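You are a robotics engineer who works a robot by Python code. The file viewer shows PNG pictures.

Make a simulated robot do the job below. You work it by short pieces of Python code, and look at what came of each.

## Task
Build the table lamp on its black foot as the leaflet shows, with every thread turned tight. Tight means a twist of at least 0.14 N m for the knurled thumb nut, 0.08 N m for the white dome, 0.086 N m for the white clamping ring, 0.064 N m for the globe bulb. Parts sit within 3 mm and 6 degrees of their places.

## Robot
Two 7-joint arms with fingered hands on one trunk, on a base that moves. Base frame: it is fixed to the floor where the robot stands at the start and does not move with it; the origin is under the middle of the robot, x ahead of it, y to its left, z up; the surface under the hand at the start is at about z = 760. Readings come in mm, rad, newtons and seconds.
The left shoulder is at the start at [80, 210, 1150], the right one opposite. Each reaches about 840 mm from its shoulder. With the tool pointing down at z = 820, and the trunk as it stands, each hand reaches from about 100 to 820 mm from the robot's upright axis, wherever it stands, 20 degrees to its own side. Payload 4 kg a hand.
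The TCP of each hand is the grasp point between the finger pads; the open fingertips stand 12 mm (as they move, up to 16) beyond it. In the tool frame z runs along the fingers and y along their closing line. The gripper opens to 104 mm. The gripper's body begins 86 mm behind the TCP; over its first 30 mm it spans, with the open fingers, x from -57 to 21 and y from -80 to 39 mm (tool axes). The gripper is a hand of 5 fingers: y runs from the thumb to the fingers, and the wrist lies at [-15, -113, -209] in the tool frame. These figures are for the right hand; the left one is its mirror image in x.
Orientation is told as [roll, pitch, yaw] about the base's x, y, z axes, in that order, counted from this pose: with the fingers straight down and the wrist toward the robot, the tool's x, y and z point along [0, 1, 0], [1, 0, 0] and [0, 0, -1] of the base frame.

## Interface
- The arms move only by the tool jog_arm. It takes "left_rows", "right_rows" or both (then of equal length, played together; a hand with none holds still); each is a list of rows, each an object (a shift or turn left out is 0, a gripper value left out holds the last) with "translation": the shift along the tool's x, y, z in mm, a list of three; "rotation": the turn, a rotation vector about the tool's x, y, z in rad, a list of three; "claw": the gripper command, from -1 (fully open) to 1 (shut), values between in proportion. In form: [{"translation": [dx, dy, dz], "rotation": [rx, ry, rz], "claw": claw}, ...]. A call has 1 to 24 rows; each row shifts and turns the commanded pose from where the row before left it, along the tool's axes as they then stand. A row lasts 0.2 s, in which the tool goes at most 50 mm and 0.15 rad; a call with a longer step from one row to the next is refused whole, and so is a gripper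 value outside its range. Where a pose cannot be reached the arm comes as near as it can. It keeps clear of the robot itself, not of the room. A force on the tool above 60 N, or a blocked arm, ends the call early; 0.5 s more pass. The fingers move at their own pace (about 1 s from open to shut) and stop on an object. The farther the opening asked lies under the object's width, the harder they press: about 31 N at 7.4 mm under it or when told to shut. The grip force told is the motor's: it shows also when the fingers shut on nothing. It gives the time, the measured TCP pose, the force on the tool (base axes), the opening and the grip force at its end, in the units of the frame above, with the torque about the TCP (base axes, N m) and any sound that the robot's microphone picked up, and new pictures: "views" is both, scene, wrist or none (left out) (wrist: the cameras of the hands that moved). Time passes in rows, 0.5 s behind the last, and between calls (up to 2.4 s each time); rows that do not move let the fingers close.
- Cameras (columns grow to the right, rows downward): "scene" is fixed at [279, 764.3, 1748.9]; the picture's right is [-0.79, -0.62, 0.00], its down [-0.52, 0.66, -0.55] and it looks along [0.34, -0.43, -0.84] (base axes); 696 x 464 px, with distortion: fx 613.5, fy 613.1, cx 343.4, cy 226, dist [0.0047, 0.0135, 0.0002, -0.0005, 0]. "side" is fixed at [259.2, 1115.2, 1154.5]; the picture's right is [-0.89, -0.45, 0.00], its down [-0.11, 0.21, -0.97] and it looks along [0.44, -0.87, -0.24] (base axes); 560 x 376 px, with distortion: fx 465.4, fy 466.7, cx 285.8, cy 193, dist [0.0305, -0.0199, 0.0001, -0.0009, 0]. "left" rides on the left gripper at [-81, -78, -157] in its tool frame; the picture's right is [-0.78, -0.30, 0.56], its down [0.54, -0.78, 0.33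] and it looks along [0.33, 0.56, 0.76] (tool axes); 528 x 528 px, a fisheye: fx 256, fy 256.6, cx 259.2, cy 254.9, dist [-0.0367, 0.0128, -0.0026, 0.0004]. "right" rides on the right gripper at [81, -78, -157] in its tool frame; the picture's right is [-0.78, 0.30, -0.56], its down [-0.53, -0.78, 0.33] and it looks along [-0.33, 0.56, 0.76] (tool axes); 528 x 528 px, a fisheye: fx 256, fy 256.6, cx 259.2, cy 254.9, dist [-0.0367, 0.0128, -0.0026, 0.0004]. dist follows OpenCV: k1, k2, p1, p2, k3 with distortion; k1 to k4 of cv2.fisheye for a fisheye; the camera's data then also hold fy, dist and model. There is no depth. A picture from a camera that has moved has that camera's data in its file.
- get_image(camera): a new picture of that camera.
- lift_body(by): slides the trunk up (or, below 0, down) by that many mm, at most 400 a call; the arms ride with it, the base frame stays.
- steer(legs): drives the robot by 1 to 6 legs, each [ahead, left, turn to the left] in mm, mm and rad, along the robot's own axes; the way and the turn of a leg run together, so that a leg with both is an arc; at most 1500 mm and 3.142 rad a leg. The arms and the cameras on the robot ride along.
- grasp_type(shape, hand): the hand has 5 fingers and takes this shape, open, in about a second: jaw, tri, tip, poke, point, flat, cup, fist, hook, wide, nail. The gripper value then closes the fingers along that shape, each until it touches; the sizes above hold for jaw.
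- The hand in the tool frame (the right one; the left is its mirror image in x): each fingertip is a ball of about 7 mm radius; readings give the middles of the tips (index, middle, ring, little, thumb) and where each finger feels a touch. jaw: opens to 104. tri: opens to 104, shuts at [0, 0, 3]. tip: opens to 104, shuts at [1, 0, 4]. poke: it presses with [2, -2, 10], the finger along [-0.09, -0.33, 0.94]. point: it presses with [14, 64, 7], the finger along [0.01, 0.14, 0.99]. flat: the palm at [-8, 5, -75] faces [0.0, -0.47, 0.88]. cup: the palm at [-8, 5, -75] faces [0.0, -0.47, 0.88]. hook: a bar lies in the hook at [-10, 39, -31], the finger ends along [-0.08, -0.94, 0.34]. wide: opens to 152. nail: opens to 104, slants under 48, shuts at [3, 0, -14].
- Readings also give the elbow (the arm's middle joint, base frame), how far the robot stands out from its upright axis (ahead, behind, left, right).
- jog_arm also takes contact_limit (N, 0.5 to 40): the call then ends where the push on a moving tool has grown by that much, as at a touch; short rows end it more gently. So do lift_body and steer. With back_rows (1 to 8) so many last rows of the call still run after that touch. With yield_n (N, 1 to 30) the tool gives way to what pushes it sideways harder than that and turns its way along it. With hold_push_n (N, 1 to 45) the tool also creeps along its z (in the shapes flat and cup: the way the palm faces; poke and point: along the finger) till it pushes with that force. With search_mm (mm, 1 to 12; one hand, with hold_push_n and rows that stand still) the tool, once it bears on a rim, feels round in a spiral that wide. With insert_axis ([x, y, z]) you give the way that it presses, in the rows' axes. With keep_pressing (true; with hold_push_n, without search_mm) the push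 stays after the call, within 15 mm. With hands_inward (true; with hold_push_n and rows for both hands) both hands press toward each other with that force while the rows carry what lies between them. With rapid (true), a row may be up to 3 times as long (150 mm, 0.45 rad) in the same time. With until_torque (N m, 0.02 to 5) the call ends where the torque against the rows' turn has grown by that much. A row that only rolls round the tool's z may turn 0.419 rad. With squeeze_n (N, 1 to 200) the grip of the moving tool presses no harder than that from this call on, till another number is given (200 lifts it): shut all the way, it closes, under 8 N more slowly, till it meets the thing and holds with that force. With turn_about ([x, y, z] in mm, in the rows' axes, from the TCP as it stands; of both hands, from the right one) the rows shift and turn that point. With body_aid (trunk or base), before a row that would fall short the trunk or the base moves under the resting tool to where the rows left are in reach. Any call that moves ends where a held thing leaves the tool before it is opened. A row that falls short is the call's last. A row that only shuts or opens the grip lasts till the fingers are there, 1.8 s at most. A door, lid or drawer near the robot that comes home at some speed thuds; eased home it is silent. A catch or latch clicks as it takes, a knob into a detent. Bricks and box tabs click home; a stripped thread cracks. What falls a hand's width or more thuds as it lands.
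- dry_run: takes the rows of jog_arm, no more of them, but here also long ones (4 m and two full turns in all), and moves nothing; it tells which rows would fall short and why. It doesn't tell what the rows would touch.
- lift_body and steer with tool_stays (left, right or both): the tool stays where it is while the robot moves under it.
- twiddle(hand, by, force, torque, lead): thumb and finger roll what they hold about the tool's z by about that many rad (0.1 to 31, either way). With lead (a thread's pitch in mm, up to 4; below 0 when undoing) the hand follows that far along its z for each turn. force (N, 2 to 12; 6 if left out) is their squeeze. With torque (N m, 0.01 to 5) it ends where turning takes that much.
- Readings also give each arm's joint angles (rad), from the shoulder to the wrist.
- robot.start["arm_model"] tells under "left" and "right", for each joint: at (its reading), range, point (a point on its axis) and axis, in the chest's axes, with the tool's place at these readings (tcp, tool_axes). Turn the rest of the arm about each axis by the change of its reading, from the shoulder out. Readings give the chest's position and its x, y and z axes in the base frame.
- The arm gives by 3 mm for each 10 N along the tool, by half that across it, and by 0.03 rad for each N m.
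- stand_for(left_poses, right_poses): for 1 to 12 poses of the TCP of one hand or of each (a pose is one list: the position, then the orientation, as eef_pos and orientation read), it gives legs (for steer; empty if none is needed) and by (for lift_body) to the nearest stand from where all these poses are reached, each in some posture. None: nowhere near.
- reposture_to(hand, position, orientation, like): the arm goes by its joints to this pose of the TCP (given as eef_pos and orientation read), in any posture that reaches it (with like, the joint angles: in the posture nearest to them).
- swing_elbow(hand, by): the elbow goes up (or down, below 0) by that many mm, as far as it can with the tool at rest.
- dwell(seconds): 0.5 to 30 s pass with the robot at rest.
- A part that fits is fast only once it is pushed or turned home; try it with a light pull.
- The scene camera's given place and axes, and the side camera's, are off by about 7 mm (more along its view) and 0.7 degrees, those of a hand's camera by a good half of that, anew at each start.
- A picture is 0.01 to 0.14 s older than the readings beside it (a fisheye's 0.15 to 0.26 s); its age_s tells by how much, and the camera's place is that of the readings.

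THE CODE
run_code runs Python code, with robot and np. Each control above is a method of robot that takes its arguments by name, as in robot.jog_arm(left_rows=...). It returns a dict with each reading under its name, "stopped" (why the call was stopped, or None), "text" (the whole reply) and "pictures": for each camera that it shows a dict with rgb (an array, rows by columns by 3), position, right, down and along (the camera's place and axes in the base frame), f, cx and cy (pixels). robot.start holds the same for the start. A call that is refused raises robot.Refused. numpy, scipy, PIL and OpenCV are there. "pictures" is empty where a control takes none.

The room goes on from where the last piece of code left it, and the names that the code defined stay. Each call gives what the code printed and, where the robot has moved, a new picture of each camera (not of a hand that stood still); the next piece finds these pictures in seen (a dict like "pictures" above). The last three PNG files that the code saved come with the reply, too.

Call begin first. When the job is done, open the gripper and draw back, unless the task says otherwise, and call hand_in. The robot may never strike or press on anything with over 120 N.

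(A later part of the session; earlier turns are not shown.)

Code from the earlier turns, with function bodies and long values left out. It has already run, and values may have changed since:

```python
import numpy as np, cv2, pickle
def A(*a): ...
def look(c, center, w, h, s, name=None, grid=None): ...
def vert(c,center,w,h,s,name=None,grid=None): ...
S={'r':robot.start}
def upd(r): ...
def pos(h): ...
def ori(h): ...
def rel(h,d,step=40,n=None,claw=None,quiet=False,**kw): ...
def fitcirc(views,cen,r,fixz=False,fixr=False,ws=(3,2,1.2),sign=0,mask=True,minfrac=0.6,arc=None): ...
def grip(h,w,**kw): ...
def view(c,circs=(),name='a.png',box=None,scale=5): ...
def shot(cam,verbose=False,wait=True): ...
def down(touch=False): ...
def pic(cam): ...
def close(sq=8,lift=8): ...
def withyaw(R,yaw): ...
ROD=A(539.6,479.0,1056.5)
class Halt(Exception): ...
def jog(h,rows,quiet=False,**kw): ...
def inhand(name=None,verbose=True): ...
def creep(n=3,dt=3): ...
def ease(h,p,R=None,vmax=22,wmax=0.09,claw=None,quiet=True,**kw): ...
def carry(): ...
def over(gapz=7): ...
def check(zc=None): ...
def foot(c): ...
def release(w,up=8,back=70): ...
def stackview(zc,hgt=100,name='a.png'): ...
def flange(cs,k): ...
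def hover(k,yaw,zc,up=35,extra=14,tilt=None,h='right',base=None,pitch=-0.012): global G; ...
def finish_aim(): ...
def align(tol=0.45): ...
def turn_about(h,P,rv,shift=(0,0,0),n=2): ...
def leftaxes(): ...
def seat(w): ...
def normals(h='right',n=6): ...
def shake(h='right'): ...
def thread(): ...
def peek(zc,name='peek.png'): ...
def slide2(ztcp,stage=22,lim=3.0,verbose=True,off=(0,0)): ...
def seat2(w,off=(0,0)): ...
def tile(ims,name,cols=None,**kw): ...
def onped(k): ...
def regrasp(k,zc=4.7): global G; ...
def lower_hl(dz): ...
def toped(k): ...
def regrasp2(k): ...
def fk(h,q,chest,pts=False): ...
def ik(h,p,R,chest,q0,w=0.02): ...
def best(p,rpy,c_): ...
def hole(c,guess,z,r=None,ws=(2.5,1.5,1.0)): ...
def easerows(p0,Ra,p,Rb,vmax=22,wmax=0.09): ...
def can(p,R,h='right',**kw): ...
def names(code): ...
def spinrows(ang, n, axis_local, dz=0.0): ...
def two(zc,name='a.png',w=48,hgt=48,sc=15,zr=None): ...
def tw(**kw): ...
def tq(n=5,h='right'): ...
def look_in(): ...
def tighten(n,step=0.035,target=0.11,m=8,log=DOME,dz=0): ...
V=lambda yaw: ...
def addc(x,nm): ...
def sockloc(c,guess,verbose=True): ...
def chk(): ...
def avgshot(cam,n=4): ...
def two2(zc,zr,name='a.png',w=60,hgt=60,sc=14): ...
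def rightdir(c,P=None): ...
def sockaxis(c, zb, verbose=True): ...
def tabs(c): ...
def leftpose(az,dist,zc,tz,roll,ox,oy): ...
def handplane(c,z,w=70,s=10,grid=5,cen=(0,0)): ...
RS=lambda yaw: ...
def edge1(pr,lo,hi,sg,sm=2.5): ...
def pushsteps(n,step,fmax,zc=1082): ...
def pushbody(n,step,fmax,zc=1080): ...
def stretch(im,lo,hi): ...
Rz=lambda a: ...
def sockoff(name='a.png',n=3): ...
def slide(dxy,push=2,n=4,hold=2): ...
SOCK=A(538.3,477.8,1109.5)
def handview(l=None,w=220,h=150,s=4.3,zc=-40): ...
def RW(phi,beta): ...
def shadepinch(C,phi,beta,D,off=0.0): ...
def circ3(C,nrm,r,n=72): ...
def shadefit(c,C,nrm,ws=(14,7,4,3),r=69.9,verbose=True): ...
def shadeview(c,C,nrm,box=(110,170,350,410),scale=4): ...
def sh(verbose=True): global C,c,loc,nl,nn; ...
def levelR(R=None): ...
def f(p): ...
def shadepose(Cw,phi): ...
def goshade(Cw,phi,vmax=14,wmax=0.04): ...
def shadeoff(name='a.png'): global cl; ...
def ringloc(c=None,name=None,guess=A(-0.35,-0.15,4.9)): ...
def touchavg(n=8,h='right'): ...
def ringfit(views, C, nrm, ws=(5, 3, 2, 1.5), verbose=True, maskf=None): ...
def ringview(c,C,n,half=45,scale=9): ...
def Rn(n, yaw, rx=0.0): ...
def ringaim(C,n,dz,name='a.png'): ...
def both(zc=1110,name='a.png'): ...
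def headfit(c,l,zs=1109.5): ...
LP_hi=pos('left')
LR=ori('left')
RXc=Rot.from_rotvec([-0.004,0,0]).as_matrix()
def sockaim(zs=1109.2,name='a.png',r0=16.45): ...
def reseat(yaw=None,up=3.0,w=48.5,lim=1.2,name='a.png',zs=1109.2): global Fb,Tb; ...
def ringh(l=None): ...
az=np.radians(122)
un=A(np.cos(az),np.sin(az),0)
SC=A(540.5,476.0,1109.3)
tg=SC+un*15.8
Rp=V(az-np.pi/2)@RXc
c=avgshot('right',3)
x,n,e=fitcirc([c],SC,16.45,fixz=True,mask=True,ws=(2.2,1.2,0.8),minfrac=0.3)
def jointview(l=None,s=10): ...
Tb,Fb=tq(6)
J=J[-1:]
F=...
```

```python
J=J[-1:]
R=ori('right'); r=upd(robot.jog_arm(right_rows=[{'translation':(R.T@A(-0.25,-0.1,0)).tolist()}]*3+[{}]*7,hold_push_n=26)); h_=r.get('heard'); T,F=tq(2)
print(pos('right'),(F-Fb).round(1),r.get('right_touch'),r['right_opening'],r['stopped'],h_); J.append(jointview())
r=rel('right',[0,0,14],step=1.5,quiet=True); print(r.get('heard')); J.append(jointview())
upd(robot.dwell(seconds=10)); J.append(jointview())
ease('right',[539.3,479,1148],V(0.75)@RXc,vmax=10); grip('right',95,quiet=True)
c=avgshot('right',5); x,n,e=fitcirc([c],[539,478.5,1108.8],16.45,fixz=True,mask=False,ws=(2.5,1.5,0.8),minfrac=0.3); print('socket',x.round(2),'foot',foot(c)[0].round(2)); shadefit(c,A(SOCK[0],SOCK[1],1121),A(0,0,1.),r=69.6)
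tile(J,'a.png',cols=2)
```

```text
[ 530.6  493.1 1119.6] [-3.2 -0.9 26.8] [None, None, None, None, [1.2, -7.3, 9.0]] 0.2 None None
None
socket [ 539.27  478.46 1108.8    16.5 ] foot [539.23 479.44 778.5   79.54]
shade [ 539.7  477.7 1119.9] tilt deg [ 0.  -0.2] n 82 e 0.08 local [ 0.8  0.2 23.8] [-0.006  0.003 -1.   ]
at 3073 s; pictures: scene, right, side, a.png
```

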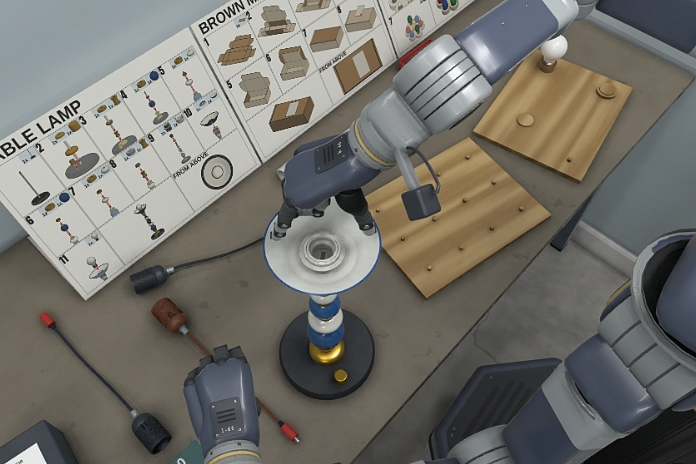

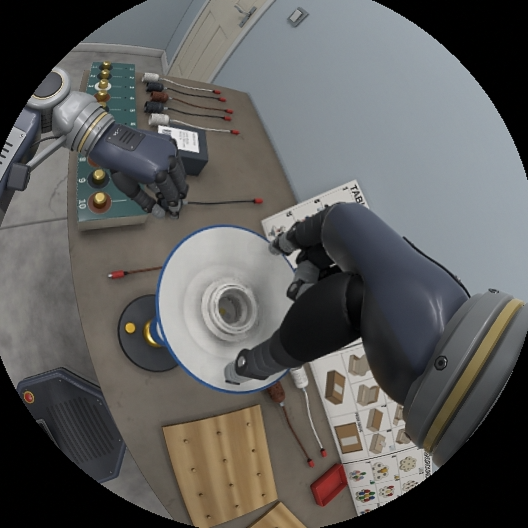

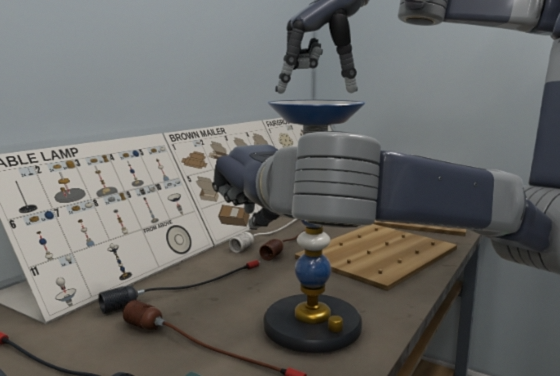

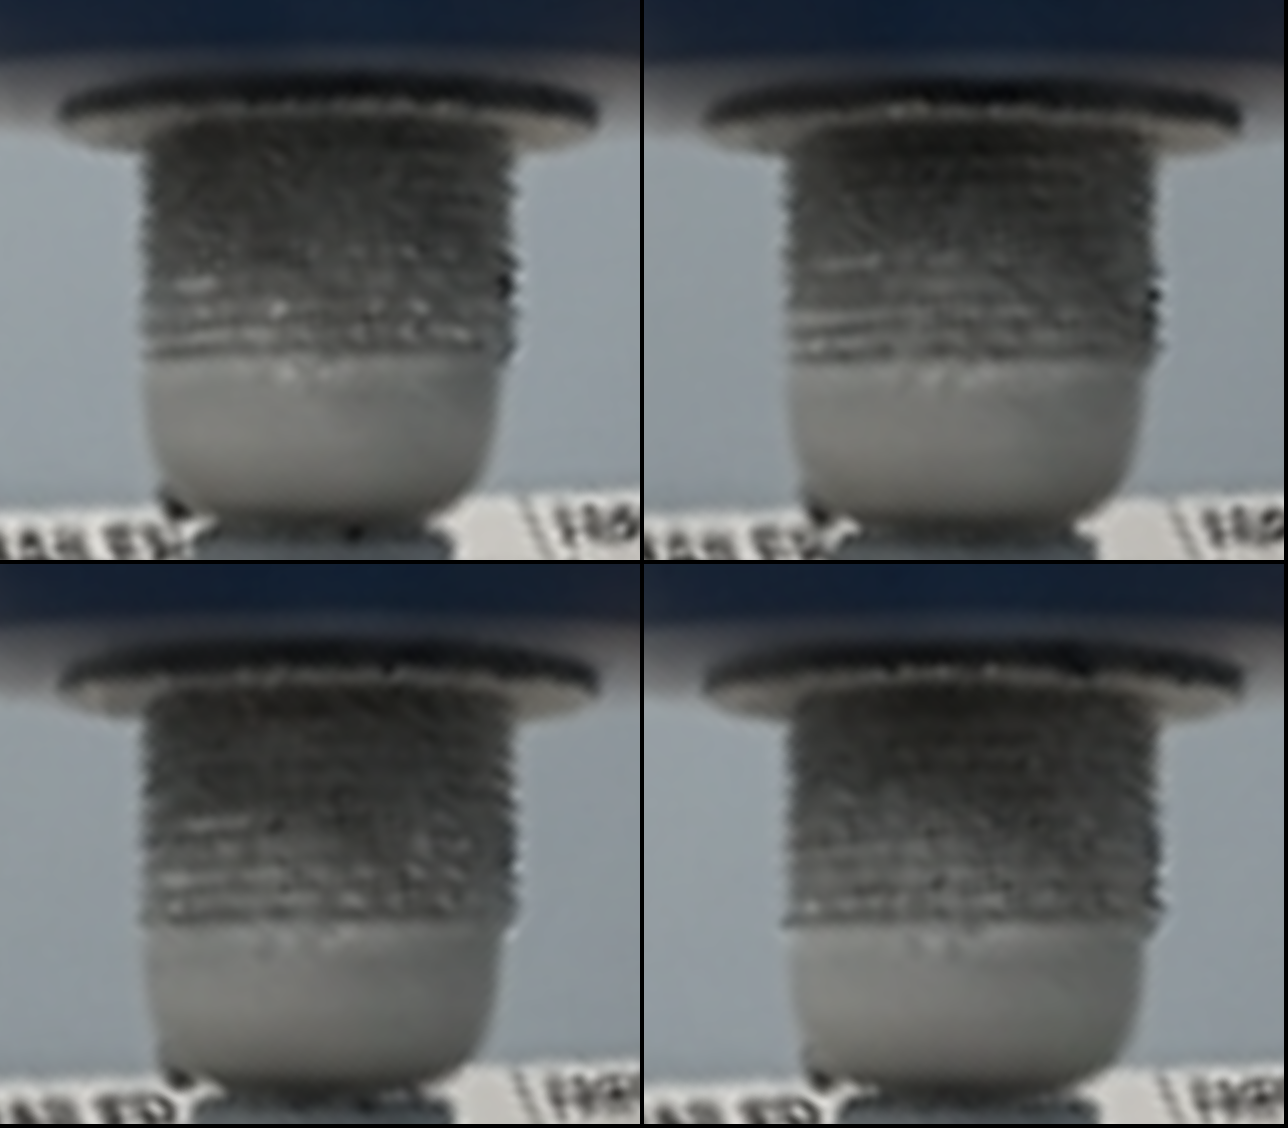

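```python
AX=A(539.3,478.6)
def lean(c=None):
    c=c or avgshot('right',3); C,nrm,_,_=shadefit(c,A(AX[0],AX[1],1120.3),A(0,0,1.),r=69.6,verbose=False)
    x,n,e=fitcirc([c],[AX[0],AX[1],1108.8],16.5,fixz=True,mask=False,ws=(2.2,1.2,0.8),minfrac=0.3)
    print('shade',C.round(1),'tilt',np.degrees(nrm[:2]).round(1),'socket',None if x is None else x[:2].round(1),'tp',c['tp'].round(1)); return c
def centre(off=0.0,tol=0.5):
    for i in range(3):
        c=shot('right'); d=np.r_[AX-c['tp'][:2],0]+ori('right')[:,1]*off; d[2]=0
        print(' off',d[:2].round(2))
        if np.linalg.norm(d)<tol: break
        rel('right',d*0.75,n=1,quiet=True)
grip('right',47.5,quiet=True); ease('right',[539.3,478.6,1116.5],V(0.75)@RXc,vmax=8); Tb,Fb=tq(6); rel('right',[0,0,-1.5],n=2,quiet=True); centre(0.4)
r=rel('right',[0,0,-7],step=0.5,contact_limit=1.0,quiet=True); T,F=tq(3); print('seated',pos('right'),(F-Fb).round(2)); touchavg(3); c=lean()
view(c,[],'a.png',box=(190,235,320,375),scale=6);
```

```text
off [-0.41  0.58]
 off [-0.4   0.46]
 off [-0.58 -0.17]
right t 3085.8 pos [539.0, 479.7, 1110.2] rpy [-0.003, -0.001, 0.76] F [-0.3, -0.8, 0.3] T [0.0, 0.0, 0.01] open 47.8 grip 0.0 stop stopped in row 14 (right hand): the force on the tool changed by as much as was asked; the commanded pose now lies on the row's line, as far along as the tool got
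    {'right_touch': [None, None, None, None, [-0.9, -29.2, 10.2]], "right joints allow a turn about the tool's z of": [1.396, -1.571], 'stopped in row 14 (right hand)': "the force on the tool changed by as much as was asked; the commanded pose now lies on the row's line, as far along as the tool got"}
seated [ 539.1  479.6 1110.4] [-0.26  0.09  0.61]
touch None 0 open 47.87
shade [ 539.   477.4 1119.9] tilt [ 0.1 -0.2] socket [538.6 478.1] tp [ 538.7  478.5 1110.8]
at 3089 s; pictures: scene, right, side, a.png
```

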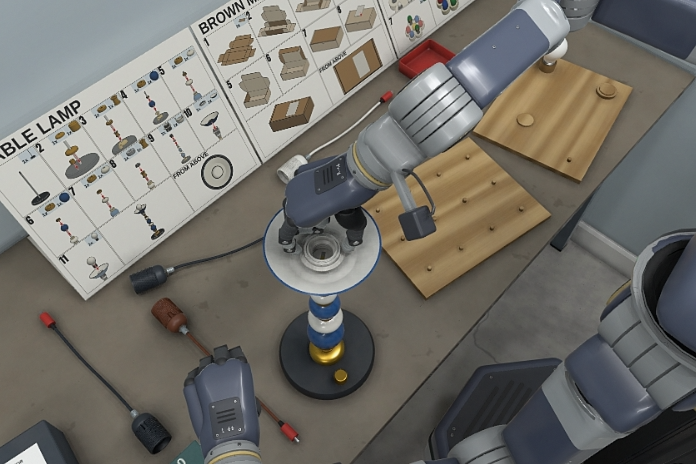

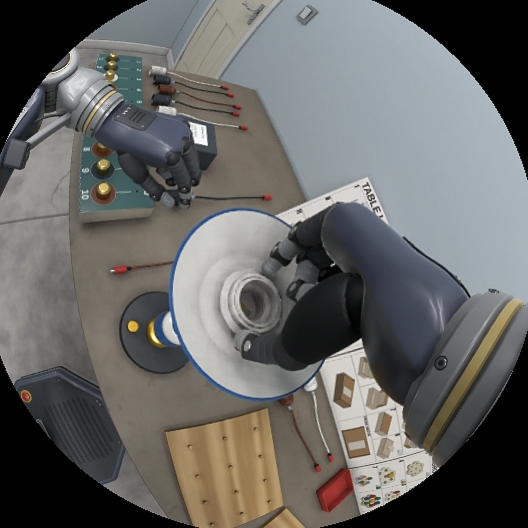

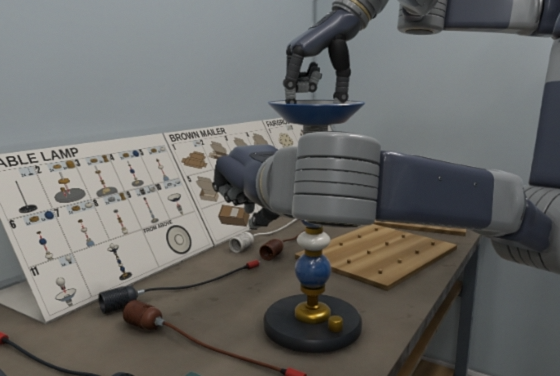

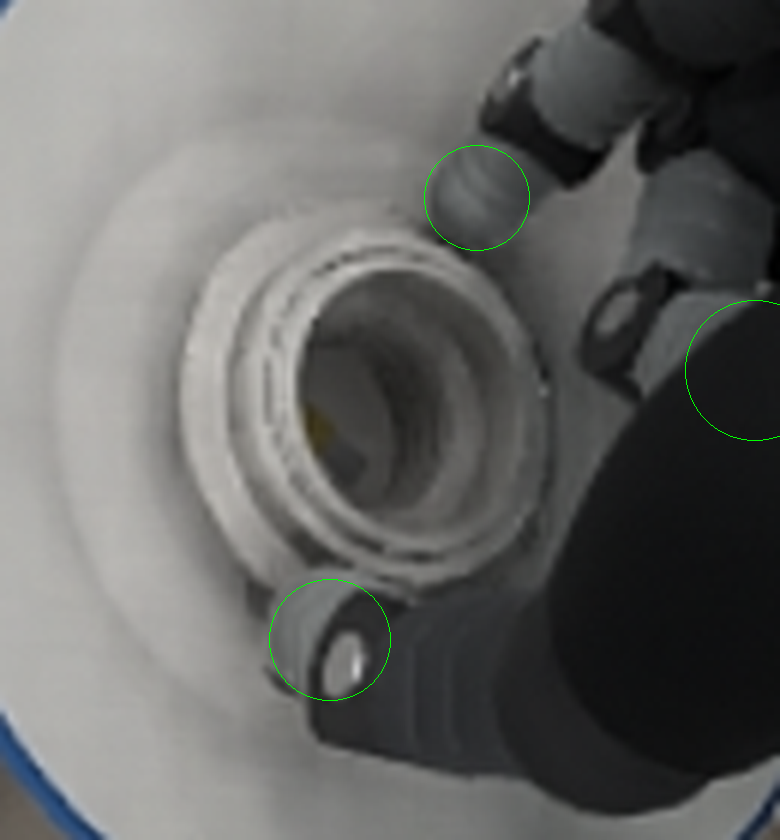

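```python
rel('right',[0,0,-0.4],n=1,quiet=True)
r=tw(by=3.0,force=4,lead=3.0,torque=0.05); T,F=tq(3); print(pos('right'),(F-Fb).round(2),S['r'].get('right_touch'),S['r']['right_opening'])
c=lean(); tile([view(c,[],None,box=(190,235,320,375),scale=5),jointview()],'a.png')
```

```text
t 3104.2 [538.6, 480.0, 1108.6] [-0.003, -0.003, 0.76] open 39.7 T [-0.02, -0.02, 0.01] | fingers rolled: 2.967 | strokes: 6 | stopped None 
[ 538.8  480.  1108.4] [-0.36  0.06 -0.02] None 51.2
shade [ 539.9  477.7 1120.5] tilt [ 0.3 -0.6] socket [539.8 477.5] tp [ 539.4  479.2 1109. ]
at 3107 s; pictures: scene, right, side, a.png
```

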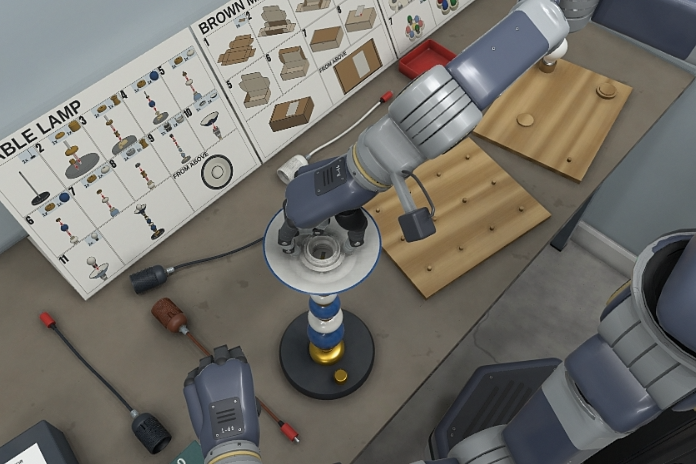

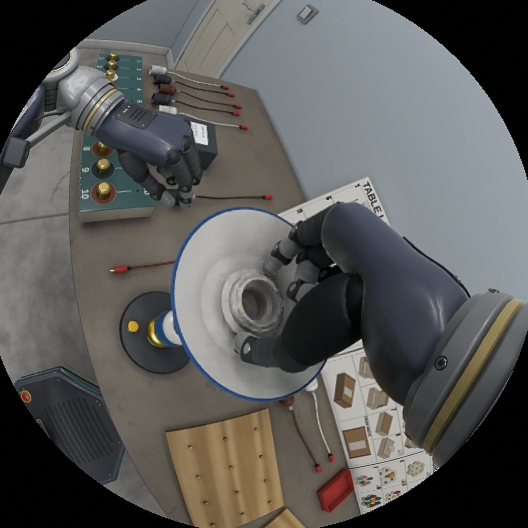

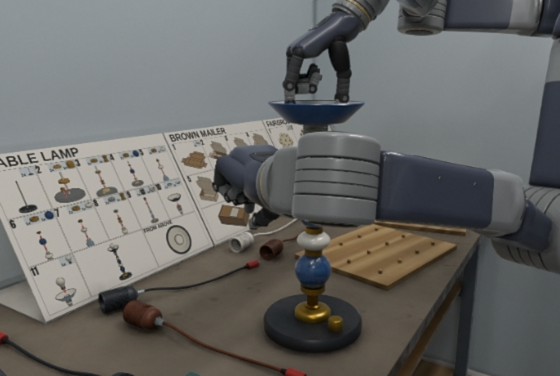

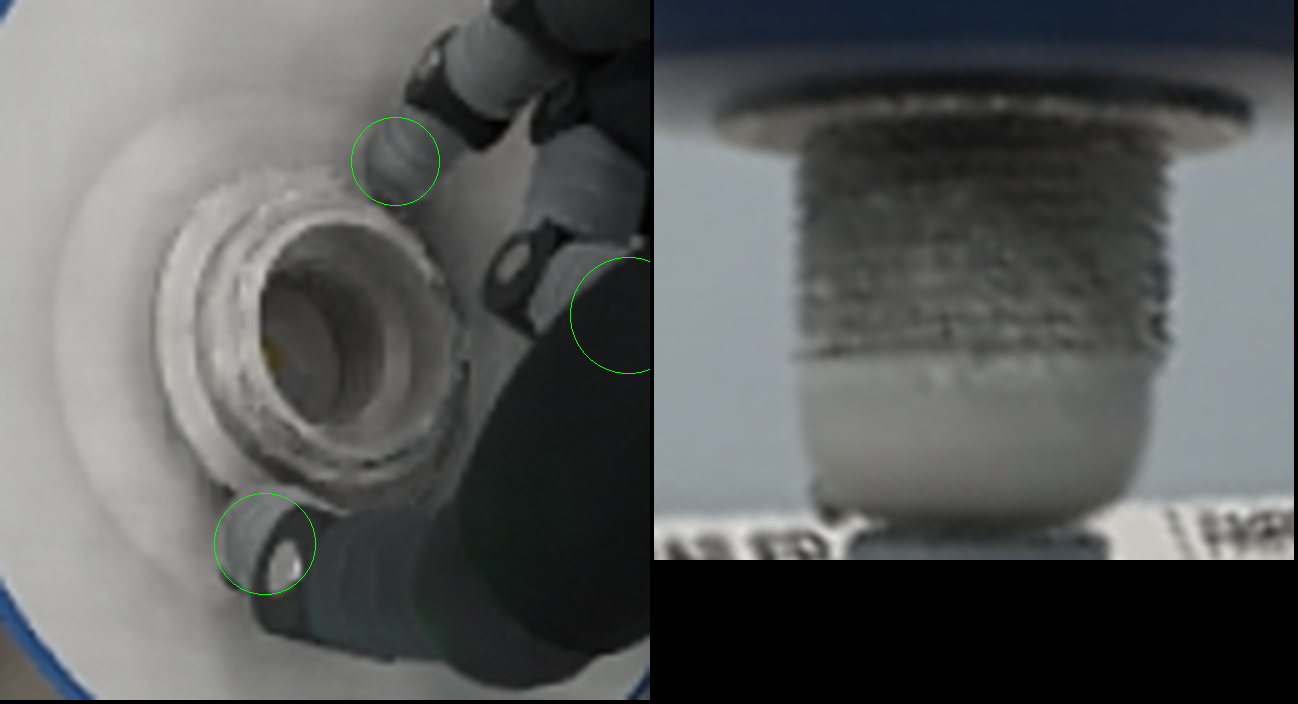

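```python
def seat(w=47.5,lim=1.0):
    rel('right',[0,0,1.5],n=1,quiet=True); grip('right',w,quiet=True)
    r=rel('right',[0,0,-6],step=0.5,contact_limit=lim,quiet=True); T,F=tq(3); print('seated',pos('right'),(F-Fb).round(2),r.get('right_touch'))
seat(); c=lean()
r=tw(by=3.0,force=4,lead=3.0,torque=0.05); T,F=tq(3); print(pos('right'),(F-Fb).round(2),S['r'].get('right_touch'),S['r']['right_opening'])
c=lean(); tile([view(c,[],None,box=(190,235,320,375),scale=5),jointview()],'a.png')
```

```text
right t 3109.9 pos [539.5, 480.1, 1109.3] rpy [-0.004, -0.001, 0.76] F [0.7, -0.4, 1.9] T [-0.01, 0.0, -0.03] open 47.3 grip 0.1 stop stopped in row 6 (right hand): the force on the tool changed by as much as was asked; the commanded pose now lies on the row's line, as far along as the tool got
    {'right_touch': [None, None, None, None, [0.4, -29.1, 9.8]], "right joints allow a turn about the tool's z of": [1.396, -1.571], 'stopped in row 6 (right hand)': "the force on the tool changed by as much as was asked; the commanded pose now lies on the row's line, as far along as the tool got"}
seated [ 538.5  480.5 1109. ] [-0.09 -0.07  0.62] [None, None, None, None, [0.4, -29.1, 9.8]]
shade [ 538.7  477.2 1120.5] tilt [ 0.2 -0.6] socket [539.1 477.3] tp [ 538.5  479.3 1109.7]
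t 3126.3 [538.9, 481.5, 1108.1] [-0.003, -0.001, 0.76] open 39.5 T [-0.01, 0.01, -0.01] | fingers rolled: 3.002 | strokes: 6 | stopped None 
[ 539.1  481.6 1108.1] [-0.23  0.28  0.01] None 50.7
shade [ 539.7  477.1 1120.5] tilt [ 0.5 -0.9] socket [540.2 477.2] tp [ 539.7  479.5 1108.3]
at 3129 s; pictures: scene, side, a.png
```

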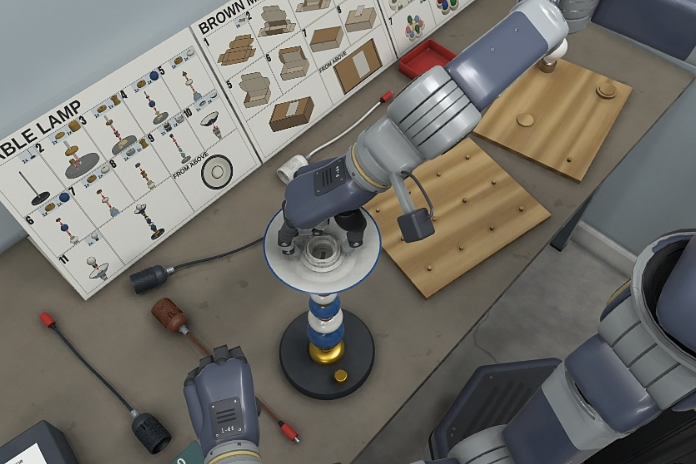

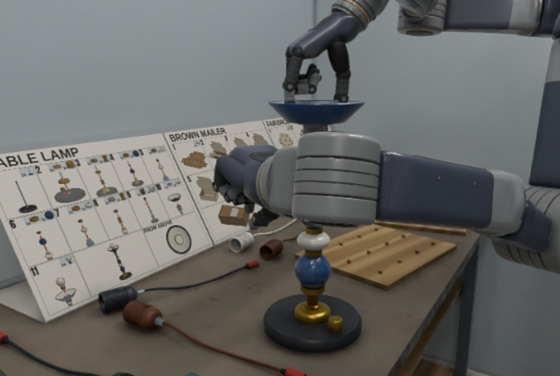

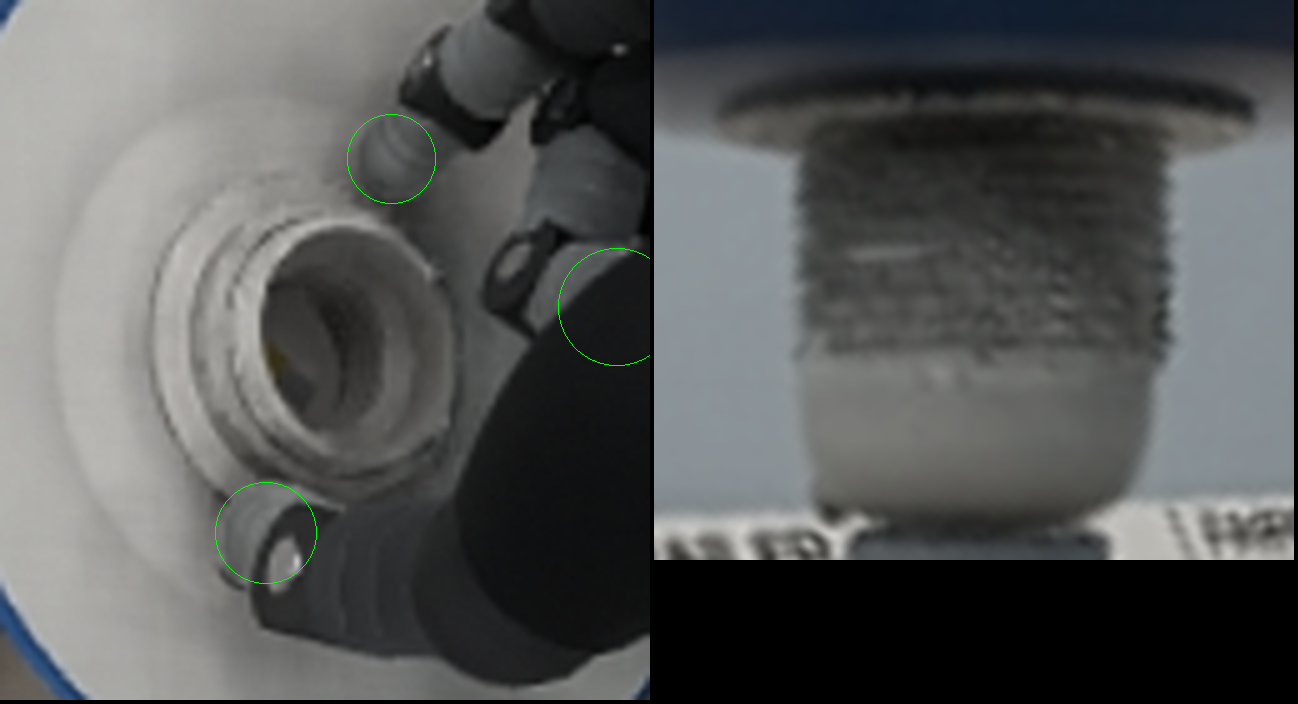

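```python
rel('right',[-0.3,-0.8,0],n=1,quiet=True); seat(); c=lean()
r=tw(by=3.0,force=4,lead=3.0,torque=0.04); T,F=tq(3); print(pos('right'),(F-Fb).round(2),S['r'].get('right_touch'),S['r']['right_opening'])
c=lean(); tile([view(c,[],None,box=(190,235,320,375),scale=5),jointview()],'a.png')
```

```text
right t 3132.5 pos [538.5, 478.6, 1109.3] rpy [-0.004, -0.003, 0.76] F [-0.2, -0.8, 1.0] T [-0.01, -0.02, -0.03] open 48.1 grip 0.0 stop stopped in row 8 (right hand): the force on the tool changed by as much as was asked; the commanded pose now lies on the row's line, as far along as the tool got
    {'right_touch': [[0.6, 28.7, 9.8], None, None, None, None], "right joints allow a turn about the tool's z of": [1.396, -1.571], 'stopped in row 8 (right hand)': "the force on the tool changed by as much as was asked; the commanded pose now lies on the row's line, as far along as the tool got"}
seated [ 538.6  478.6 1109.8] [0.35 0.15 0.4 ] [[0.6, 28.7, 9.8], None, None, None, None]
shade [ 539.7  477.1 1120.7] tilt [ 0.4 -0.8] socket [540.1 477.8] tp [ 538.9  478.4 1108.1]
t 3145.1 [537.2, 480.1, 1107.5] [-0.003, -0.003, 0.76] open 49.8 T [0.0, -0.06, 0.02] | fingers rolled: 2.635 | strokes: 4 | stopped: the twist at the wrist rose to the torque asked for | stopped the twist at the wrist rose to the torque asked for 
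[ 537.1  480.3 1107.7] [ 0.09 -0.11  0.66] [[3.1, 35.2, 11.6], None, None, None, None] 50.0
shade [ 538.8  477.3 1120.3] tilt [ 0.6 -0.9] socket [539.7 477.6] tp [ 537.7  478.3 1106.9]
at 3148 s; pictures: scene, side, a.png
```

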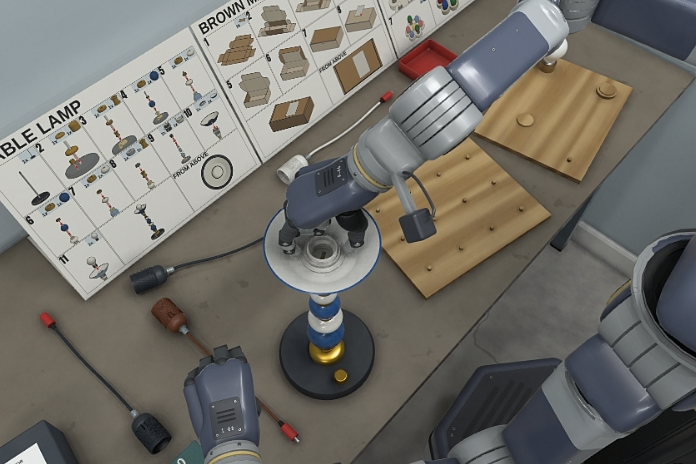

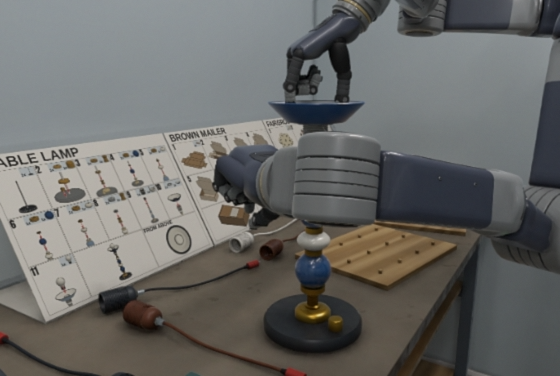

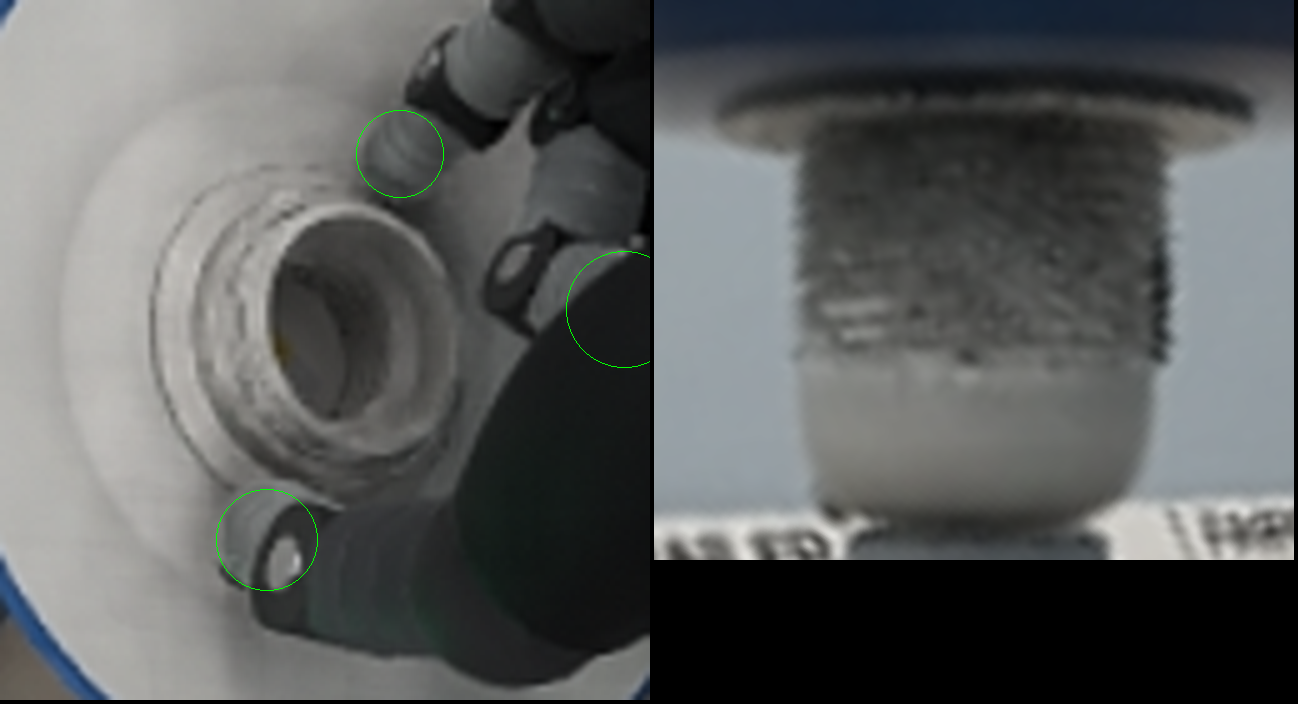

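```python
rel('right',[1.0,-0.3,3],n=2,quiet=True); grip('right',46.5,quiet=True); Tb,Fb=tq(14); print(Tb.round(3),Fb.round(2)); c=lean()
r=rel('right',[0,0,-6],step=0.4,contact_limit=1.0,quiet=True); T,F=tq(3); print('seated',pos('right'),(F-Fb).round(2),r.get('right_touch'))
r=jog('right',[{'claw':1},{}],squeeze_n=8); T,F=tq(6); print(pos('right'),(F-Fb).round(2),(T-Tb).round(3)); touchavg(4); c=lean()
view(c,[],'a.png',box=(190,235,320,375),scale=6);
```

```text
[0.009 0.006 0.001] [-0.    0.02 -0.09]
shade [ 539.1  476.7 1120.5] tilt [ 0.6 -1. ] socket [540.2 477.2] tp [ 539.1  477.6 1110. ]
right t 3159.1 pos [539.7, 479.6, 1107.2] rpy [-0.003, -0.003, 0.76] F [-0.2, -0.2, 0.3] T [-0.02, 0.01, 0.03] open 46.6 grip 0.0 stop stopped in row 9 (right hand): the force on the tool changed by as much as was asked; the commanded pose now lies on the row's line, as far along as the tool got
    {"right joints allow a turn about the tool's z of": [1.396, -1.571], 'stopped in row 9 (right hand)': "the force on the tool changed by as much as was asked; the commanded pose now lies on the row's line, as far along as the tool got"}
seated [ 539.7  479.5 1107.3] [0.05 0.27 0.04] None
right t 3161.7 pos [538.7, 478.3, 1108.0] rpy [-0.001, -0.004, 0.759] F [-0.9, -0.1, 1.5] T [0.02, 0.03, -0.01] open 40.0 grip 7.7 stop None
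    {'left_mean force': [-0.23, -0.17, -0.03], 'right_mean force': [0.04, -0.11, 0.62], 'right_touch': [[0.0, 22.6, 7.2], None, None, None, [0.8, -23.4, 6.1]], "right joints allow a turn about the tool's z of": [1.396, -1.571]}
[ 538.5  478.3 1108. ] [0.03 0.06 1.75] [-0.014  0.017 -0.001]
touch [[-0.98, 23.28, 7.0], [-0.18, -22.95, 5.85]] 4 open 40.2
shade [ 538.7  476.8 1120.9] tilt [ 0.3 -1.1] socket [539.9 477.2] tp [ 538.9  478.1 1108.4]
at 3167 s; pictures: scene, right, side, a.png
```

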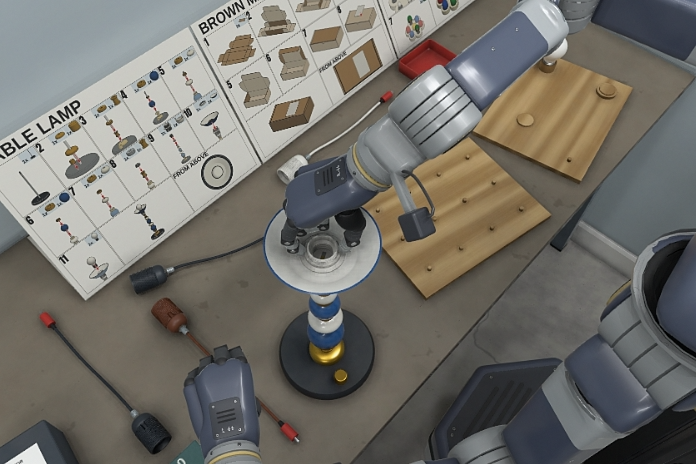

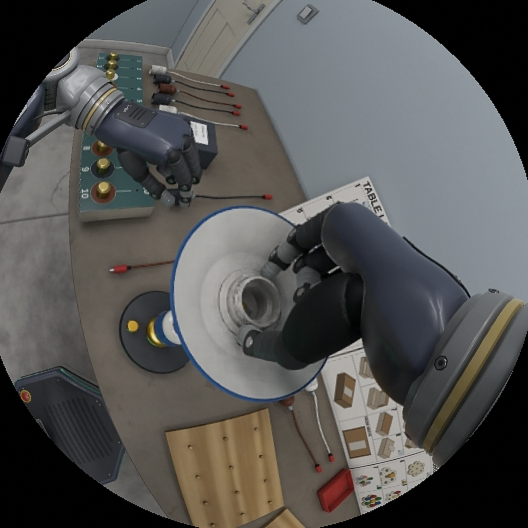

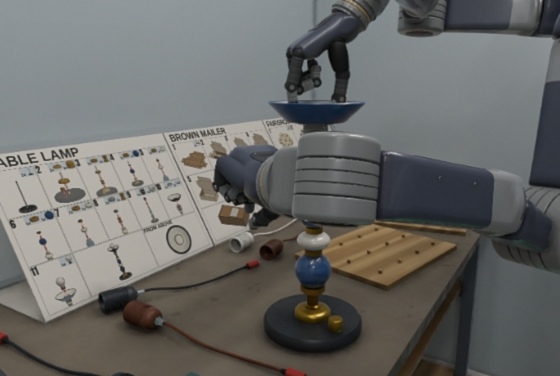

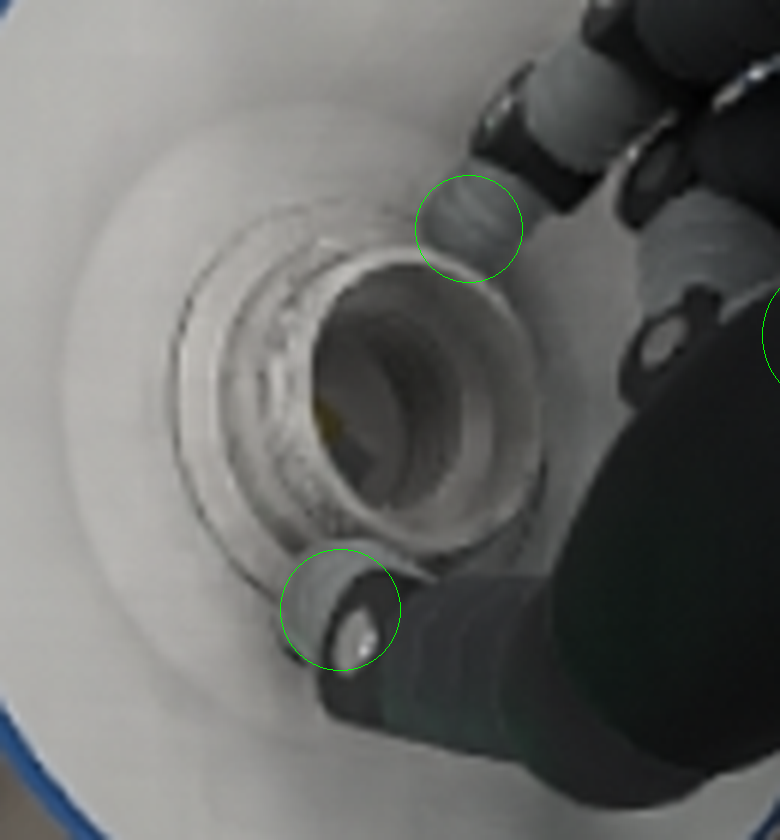

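```python
rel('right',[0,0,-0.7],n=1,quiet=True); T,F=tq(4); print((F-Fb).round(2),S['r'].get('right_touch'))
RING=[]; axl=A(-0.3,-0.3,0)
tighten(5,step=0.04,target=0.115,m=8,log=RING)
```

```text
[-0.31 -1.03  3.77] [[-0.7, 22.8, 7.2], None, None, None, [-0.2, -23.5, 6.4]]
yaw 0.719 Tz 0.086 F [-0.3 -1.6  4. ] open 38.9 8.3 [[-1.1, 23.2, 7.1], None, None, None, [0.2, -23.7, 5.8]]
yaw 0.683 Tz 0.147 F [ 0.6 -0.2  2.6] open 38.7 8.0 [[-0.9, 23.5, 7.9], None, None, None, [-0.7, -22.8, 6.4]]
at 3179 s; pictures: scene, right, side
```

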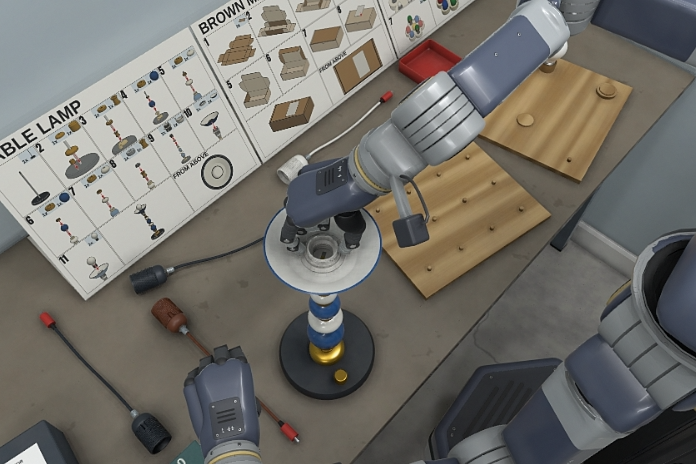

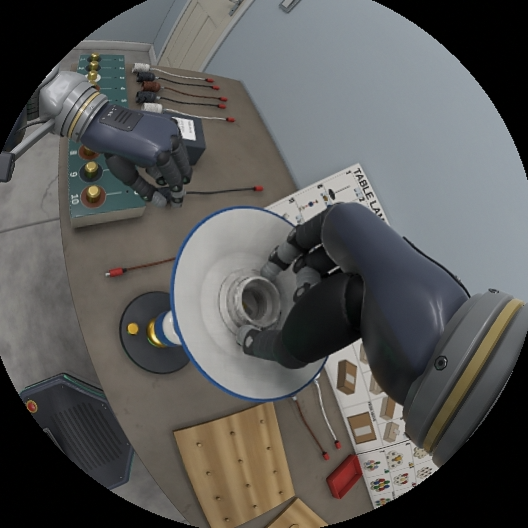

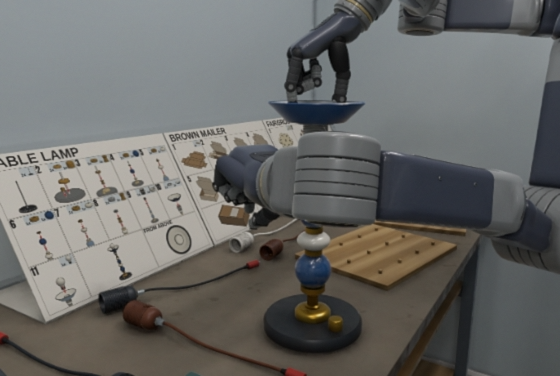

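```python
T,F=tq(10); print('Tz',(T-Tb).round(3),(F-Fb).round(2)); touchavg(5)
rel('right',[0,0,0.6],n=1,quiet=True); T,F=tq(8); print('Tz',(T-Tb).round(3),(F-Fb).round(2)); touchavg(5)
grip('right',50,quiet=True); rel('right',[0,0,6],step=2,quiet=True); T,F=tq(10); print('free',(T-Tb).round(3),(F-Fb).round(2))
rel('right',[0,0,32],step=5,quiet=True); grip('right',95,quiet=True); c=lean(); print(foot(c))
j=jointview(); ease('left',LP_hi+A(0,0,15),LR); l=avgshot('left',5)
tile([view(c,[],None,box=(180,250,300,370),scale=6),look(l,A(SOCK[0],SOCK[1],1100),100,72,10,grid=None),j],'a.png',cols=2)
```

```text
Tz [-0.039  0.009  0.157] [ 0.42 -0.18  2.82]
touch [[-1.46, 23.8, 8.02], [-0.1, -23.24, 5.8]] 5 open 38.7
Tz [-0.027  0.022  0.159] [ 0.45 -0.02  2.73]
touch [[-1.32, 23.84, 8.16], [-0.02, -23.18, 5.98]] 5 open 38.6
free [-0.012 -0.    -0.009] [-0.02 -0.03  0.06]
shade [ 539.8  477.  1120.9] tilt [ 0.6 -1.2] socket [539.9 478. ] tp [ 540.1  478.3 1145.7]
(array([540.148, 479.58 , 778.5  ,  80.   ]), np.float64(0.26156377444934265))
at 3209 s; pictures: scene, right, left, side, a.png
```

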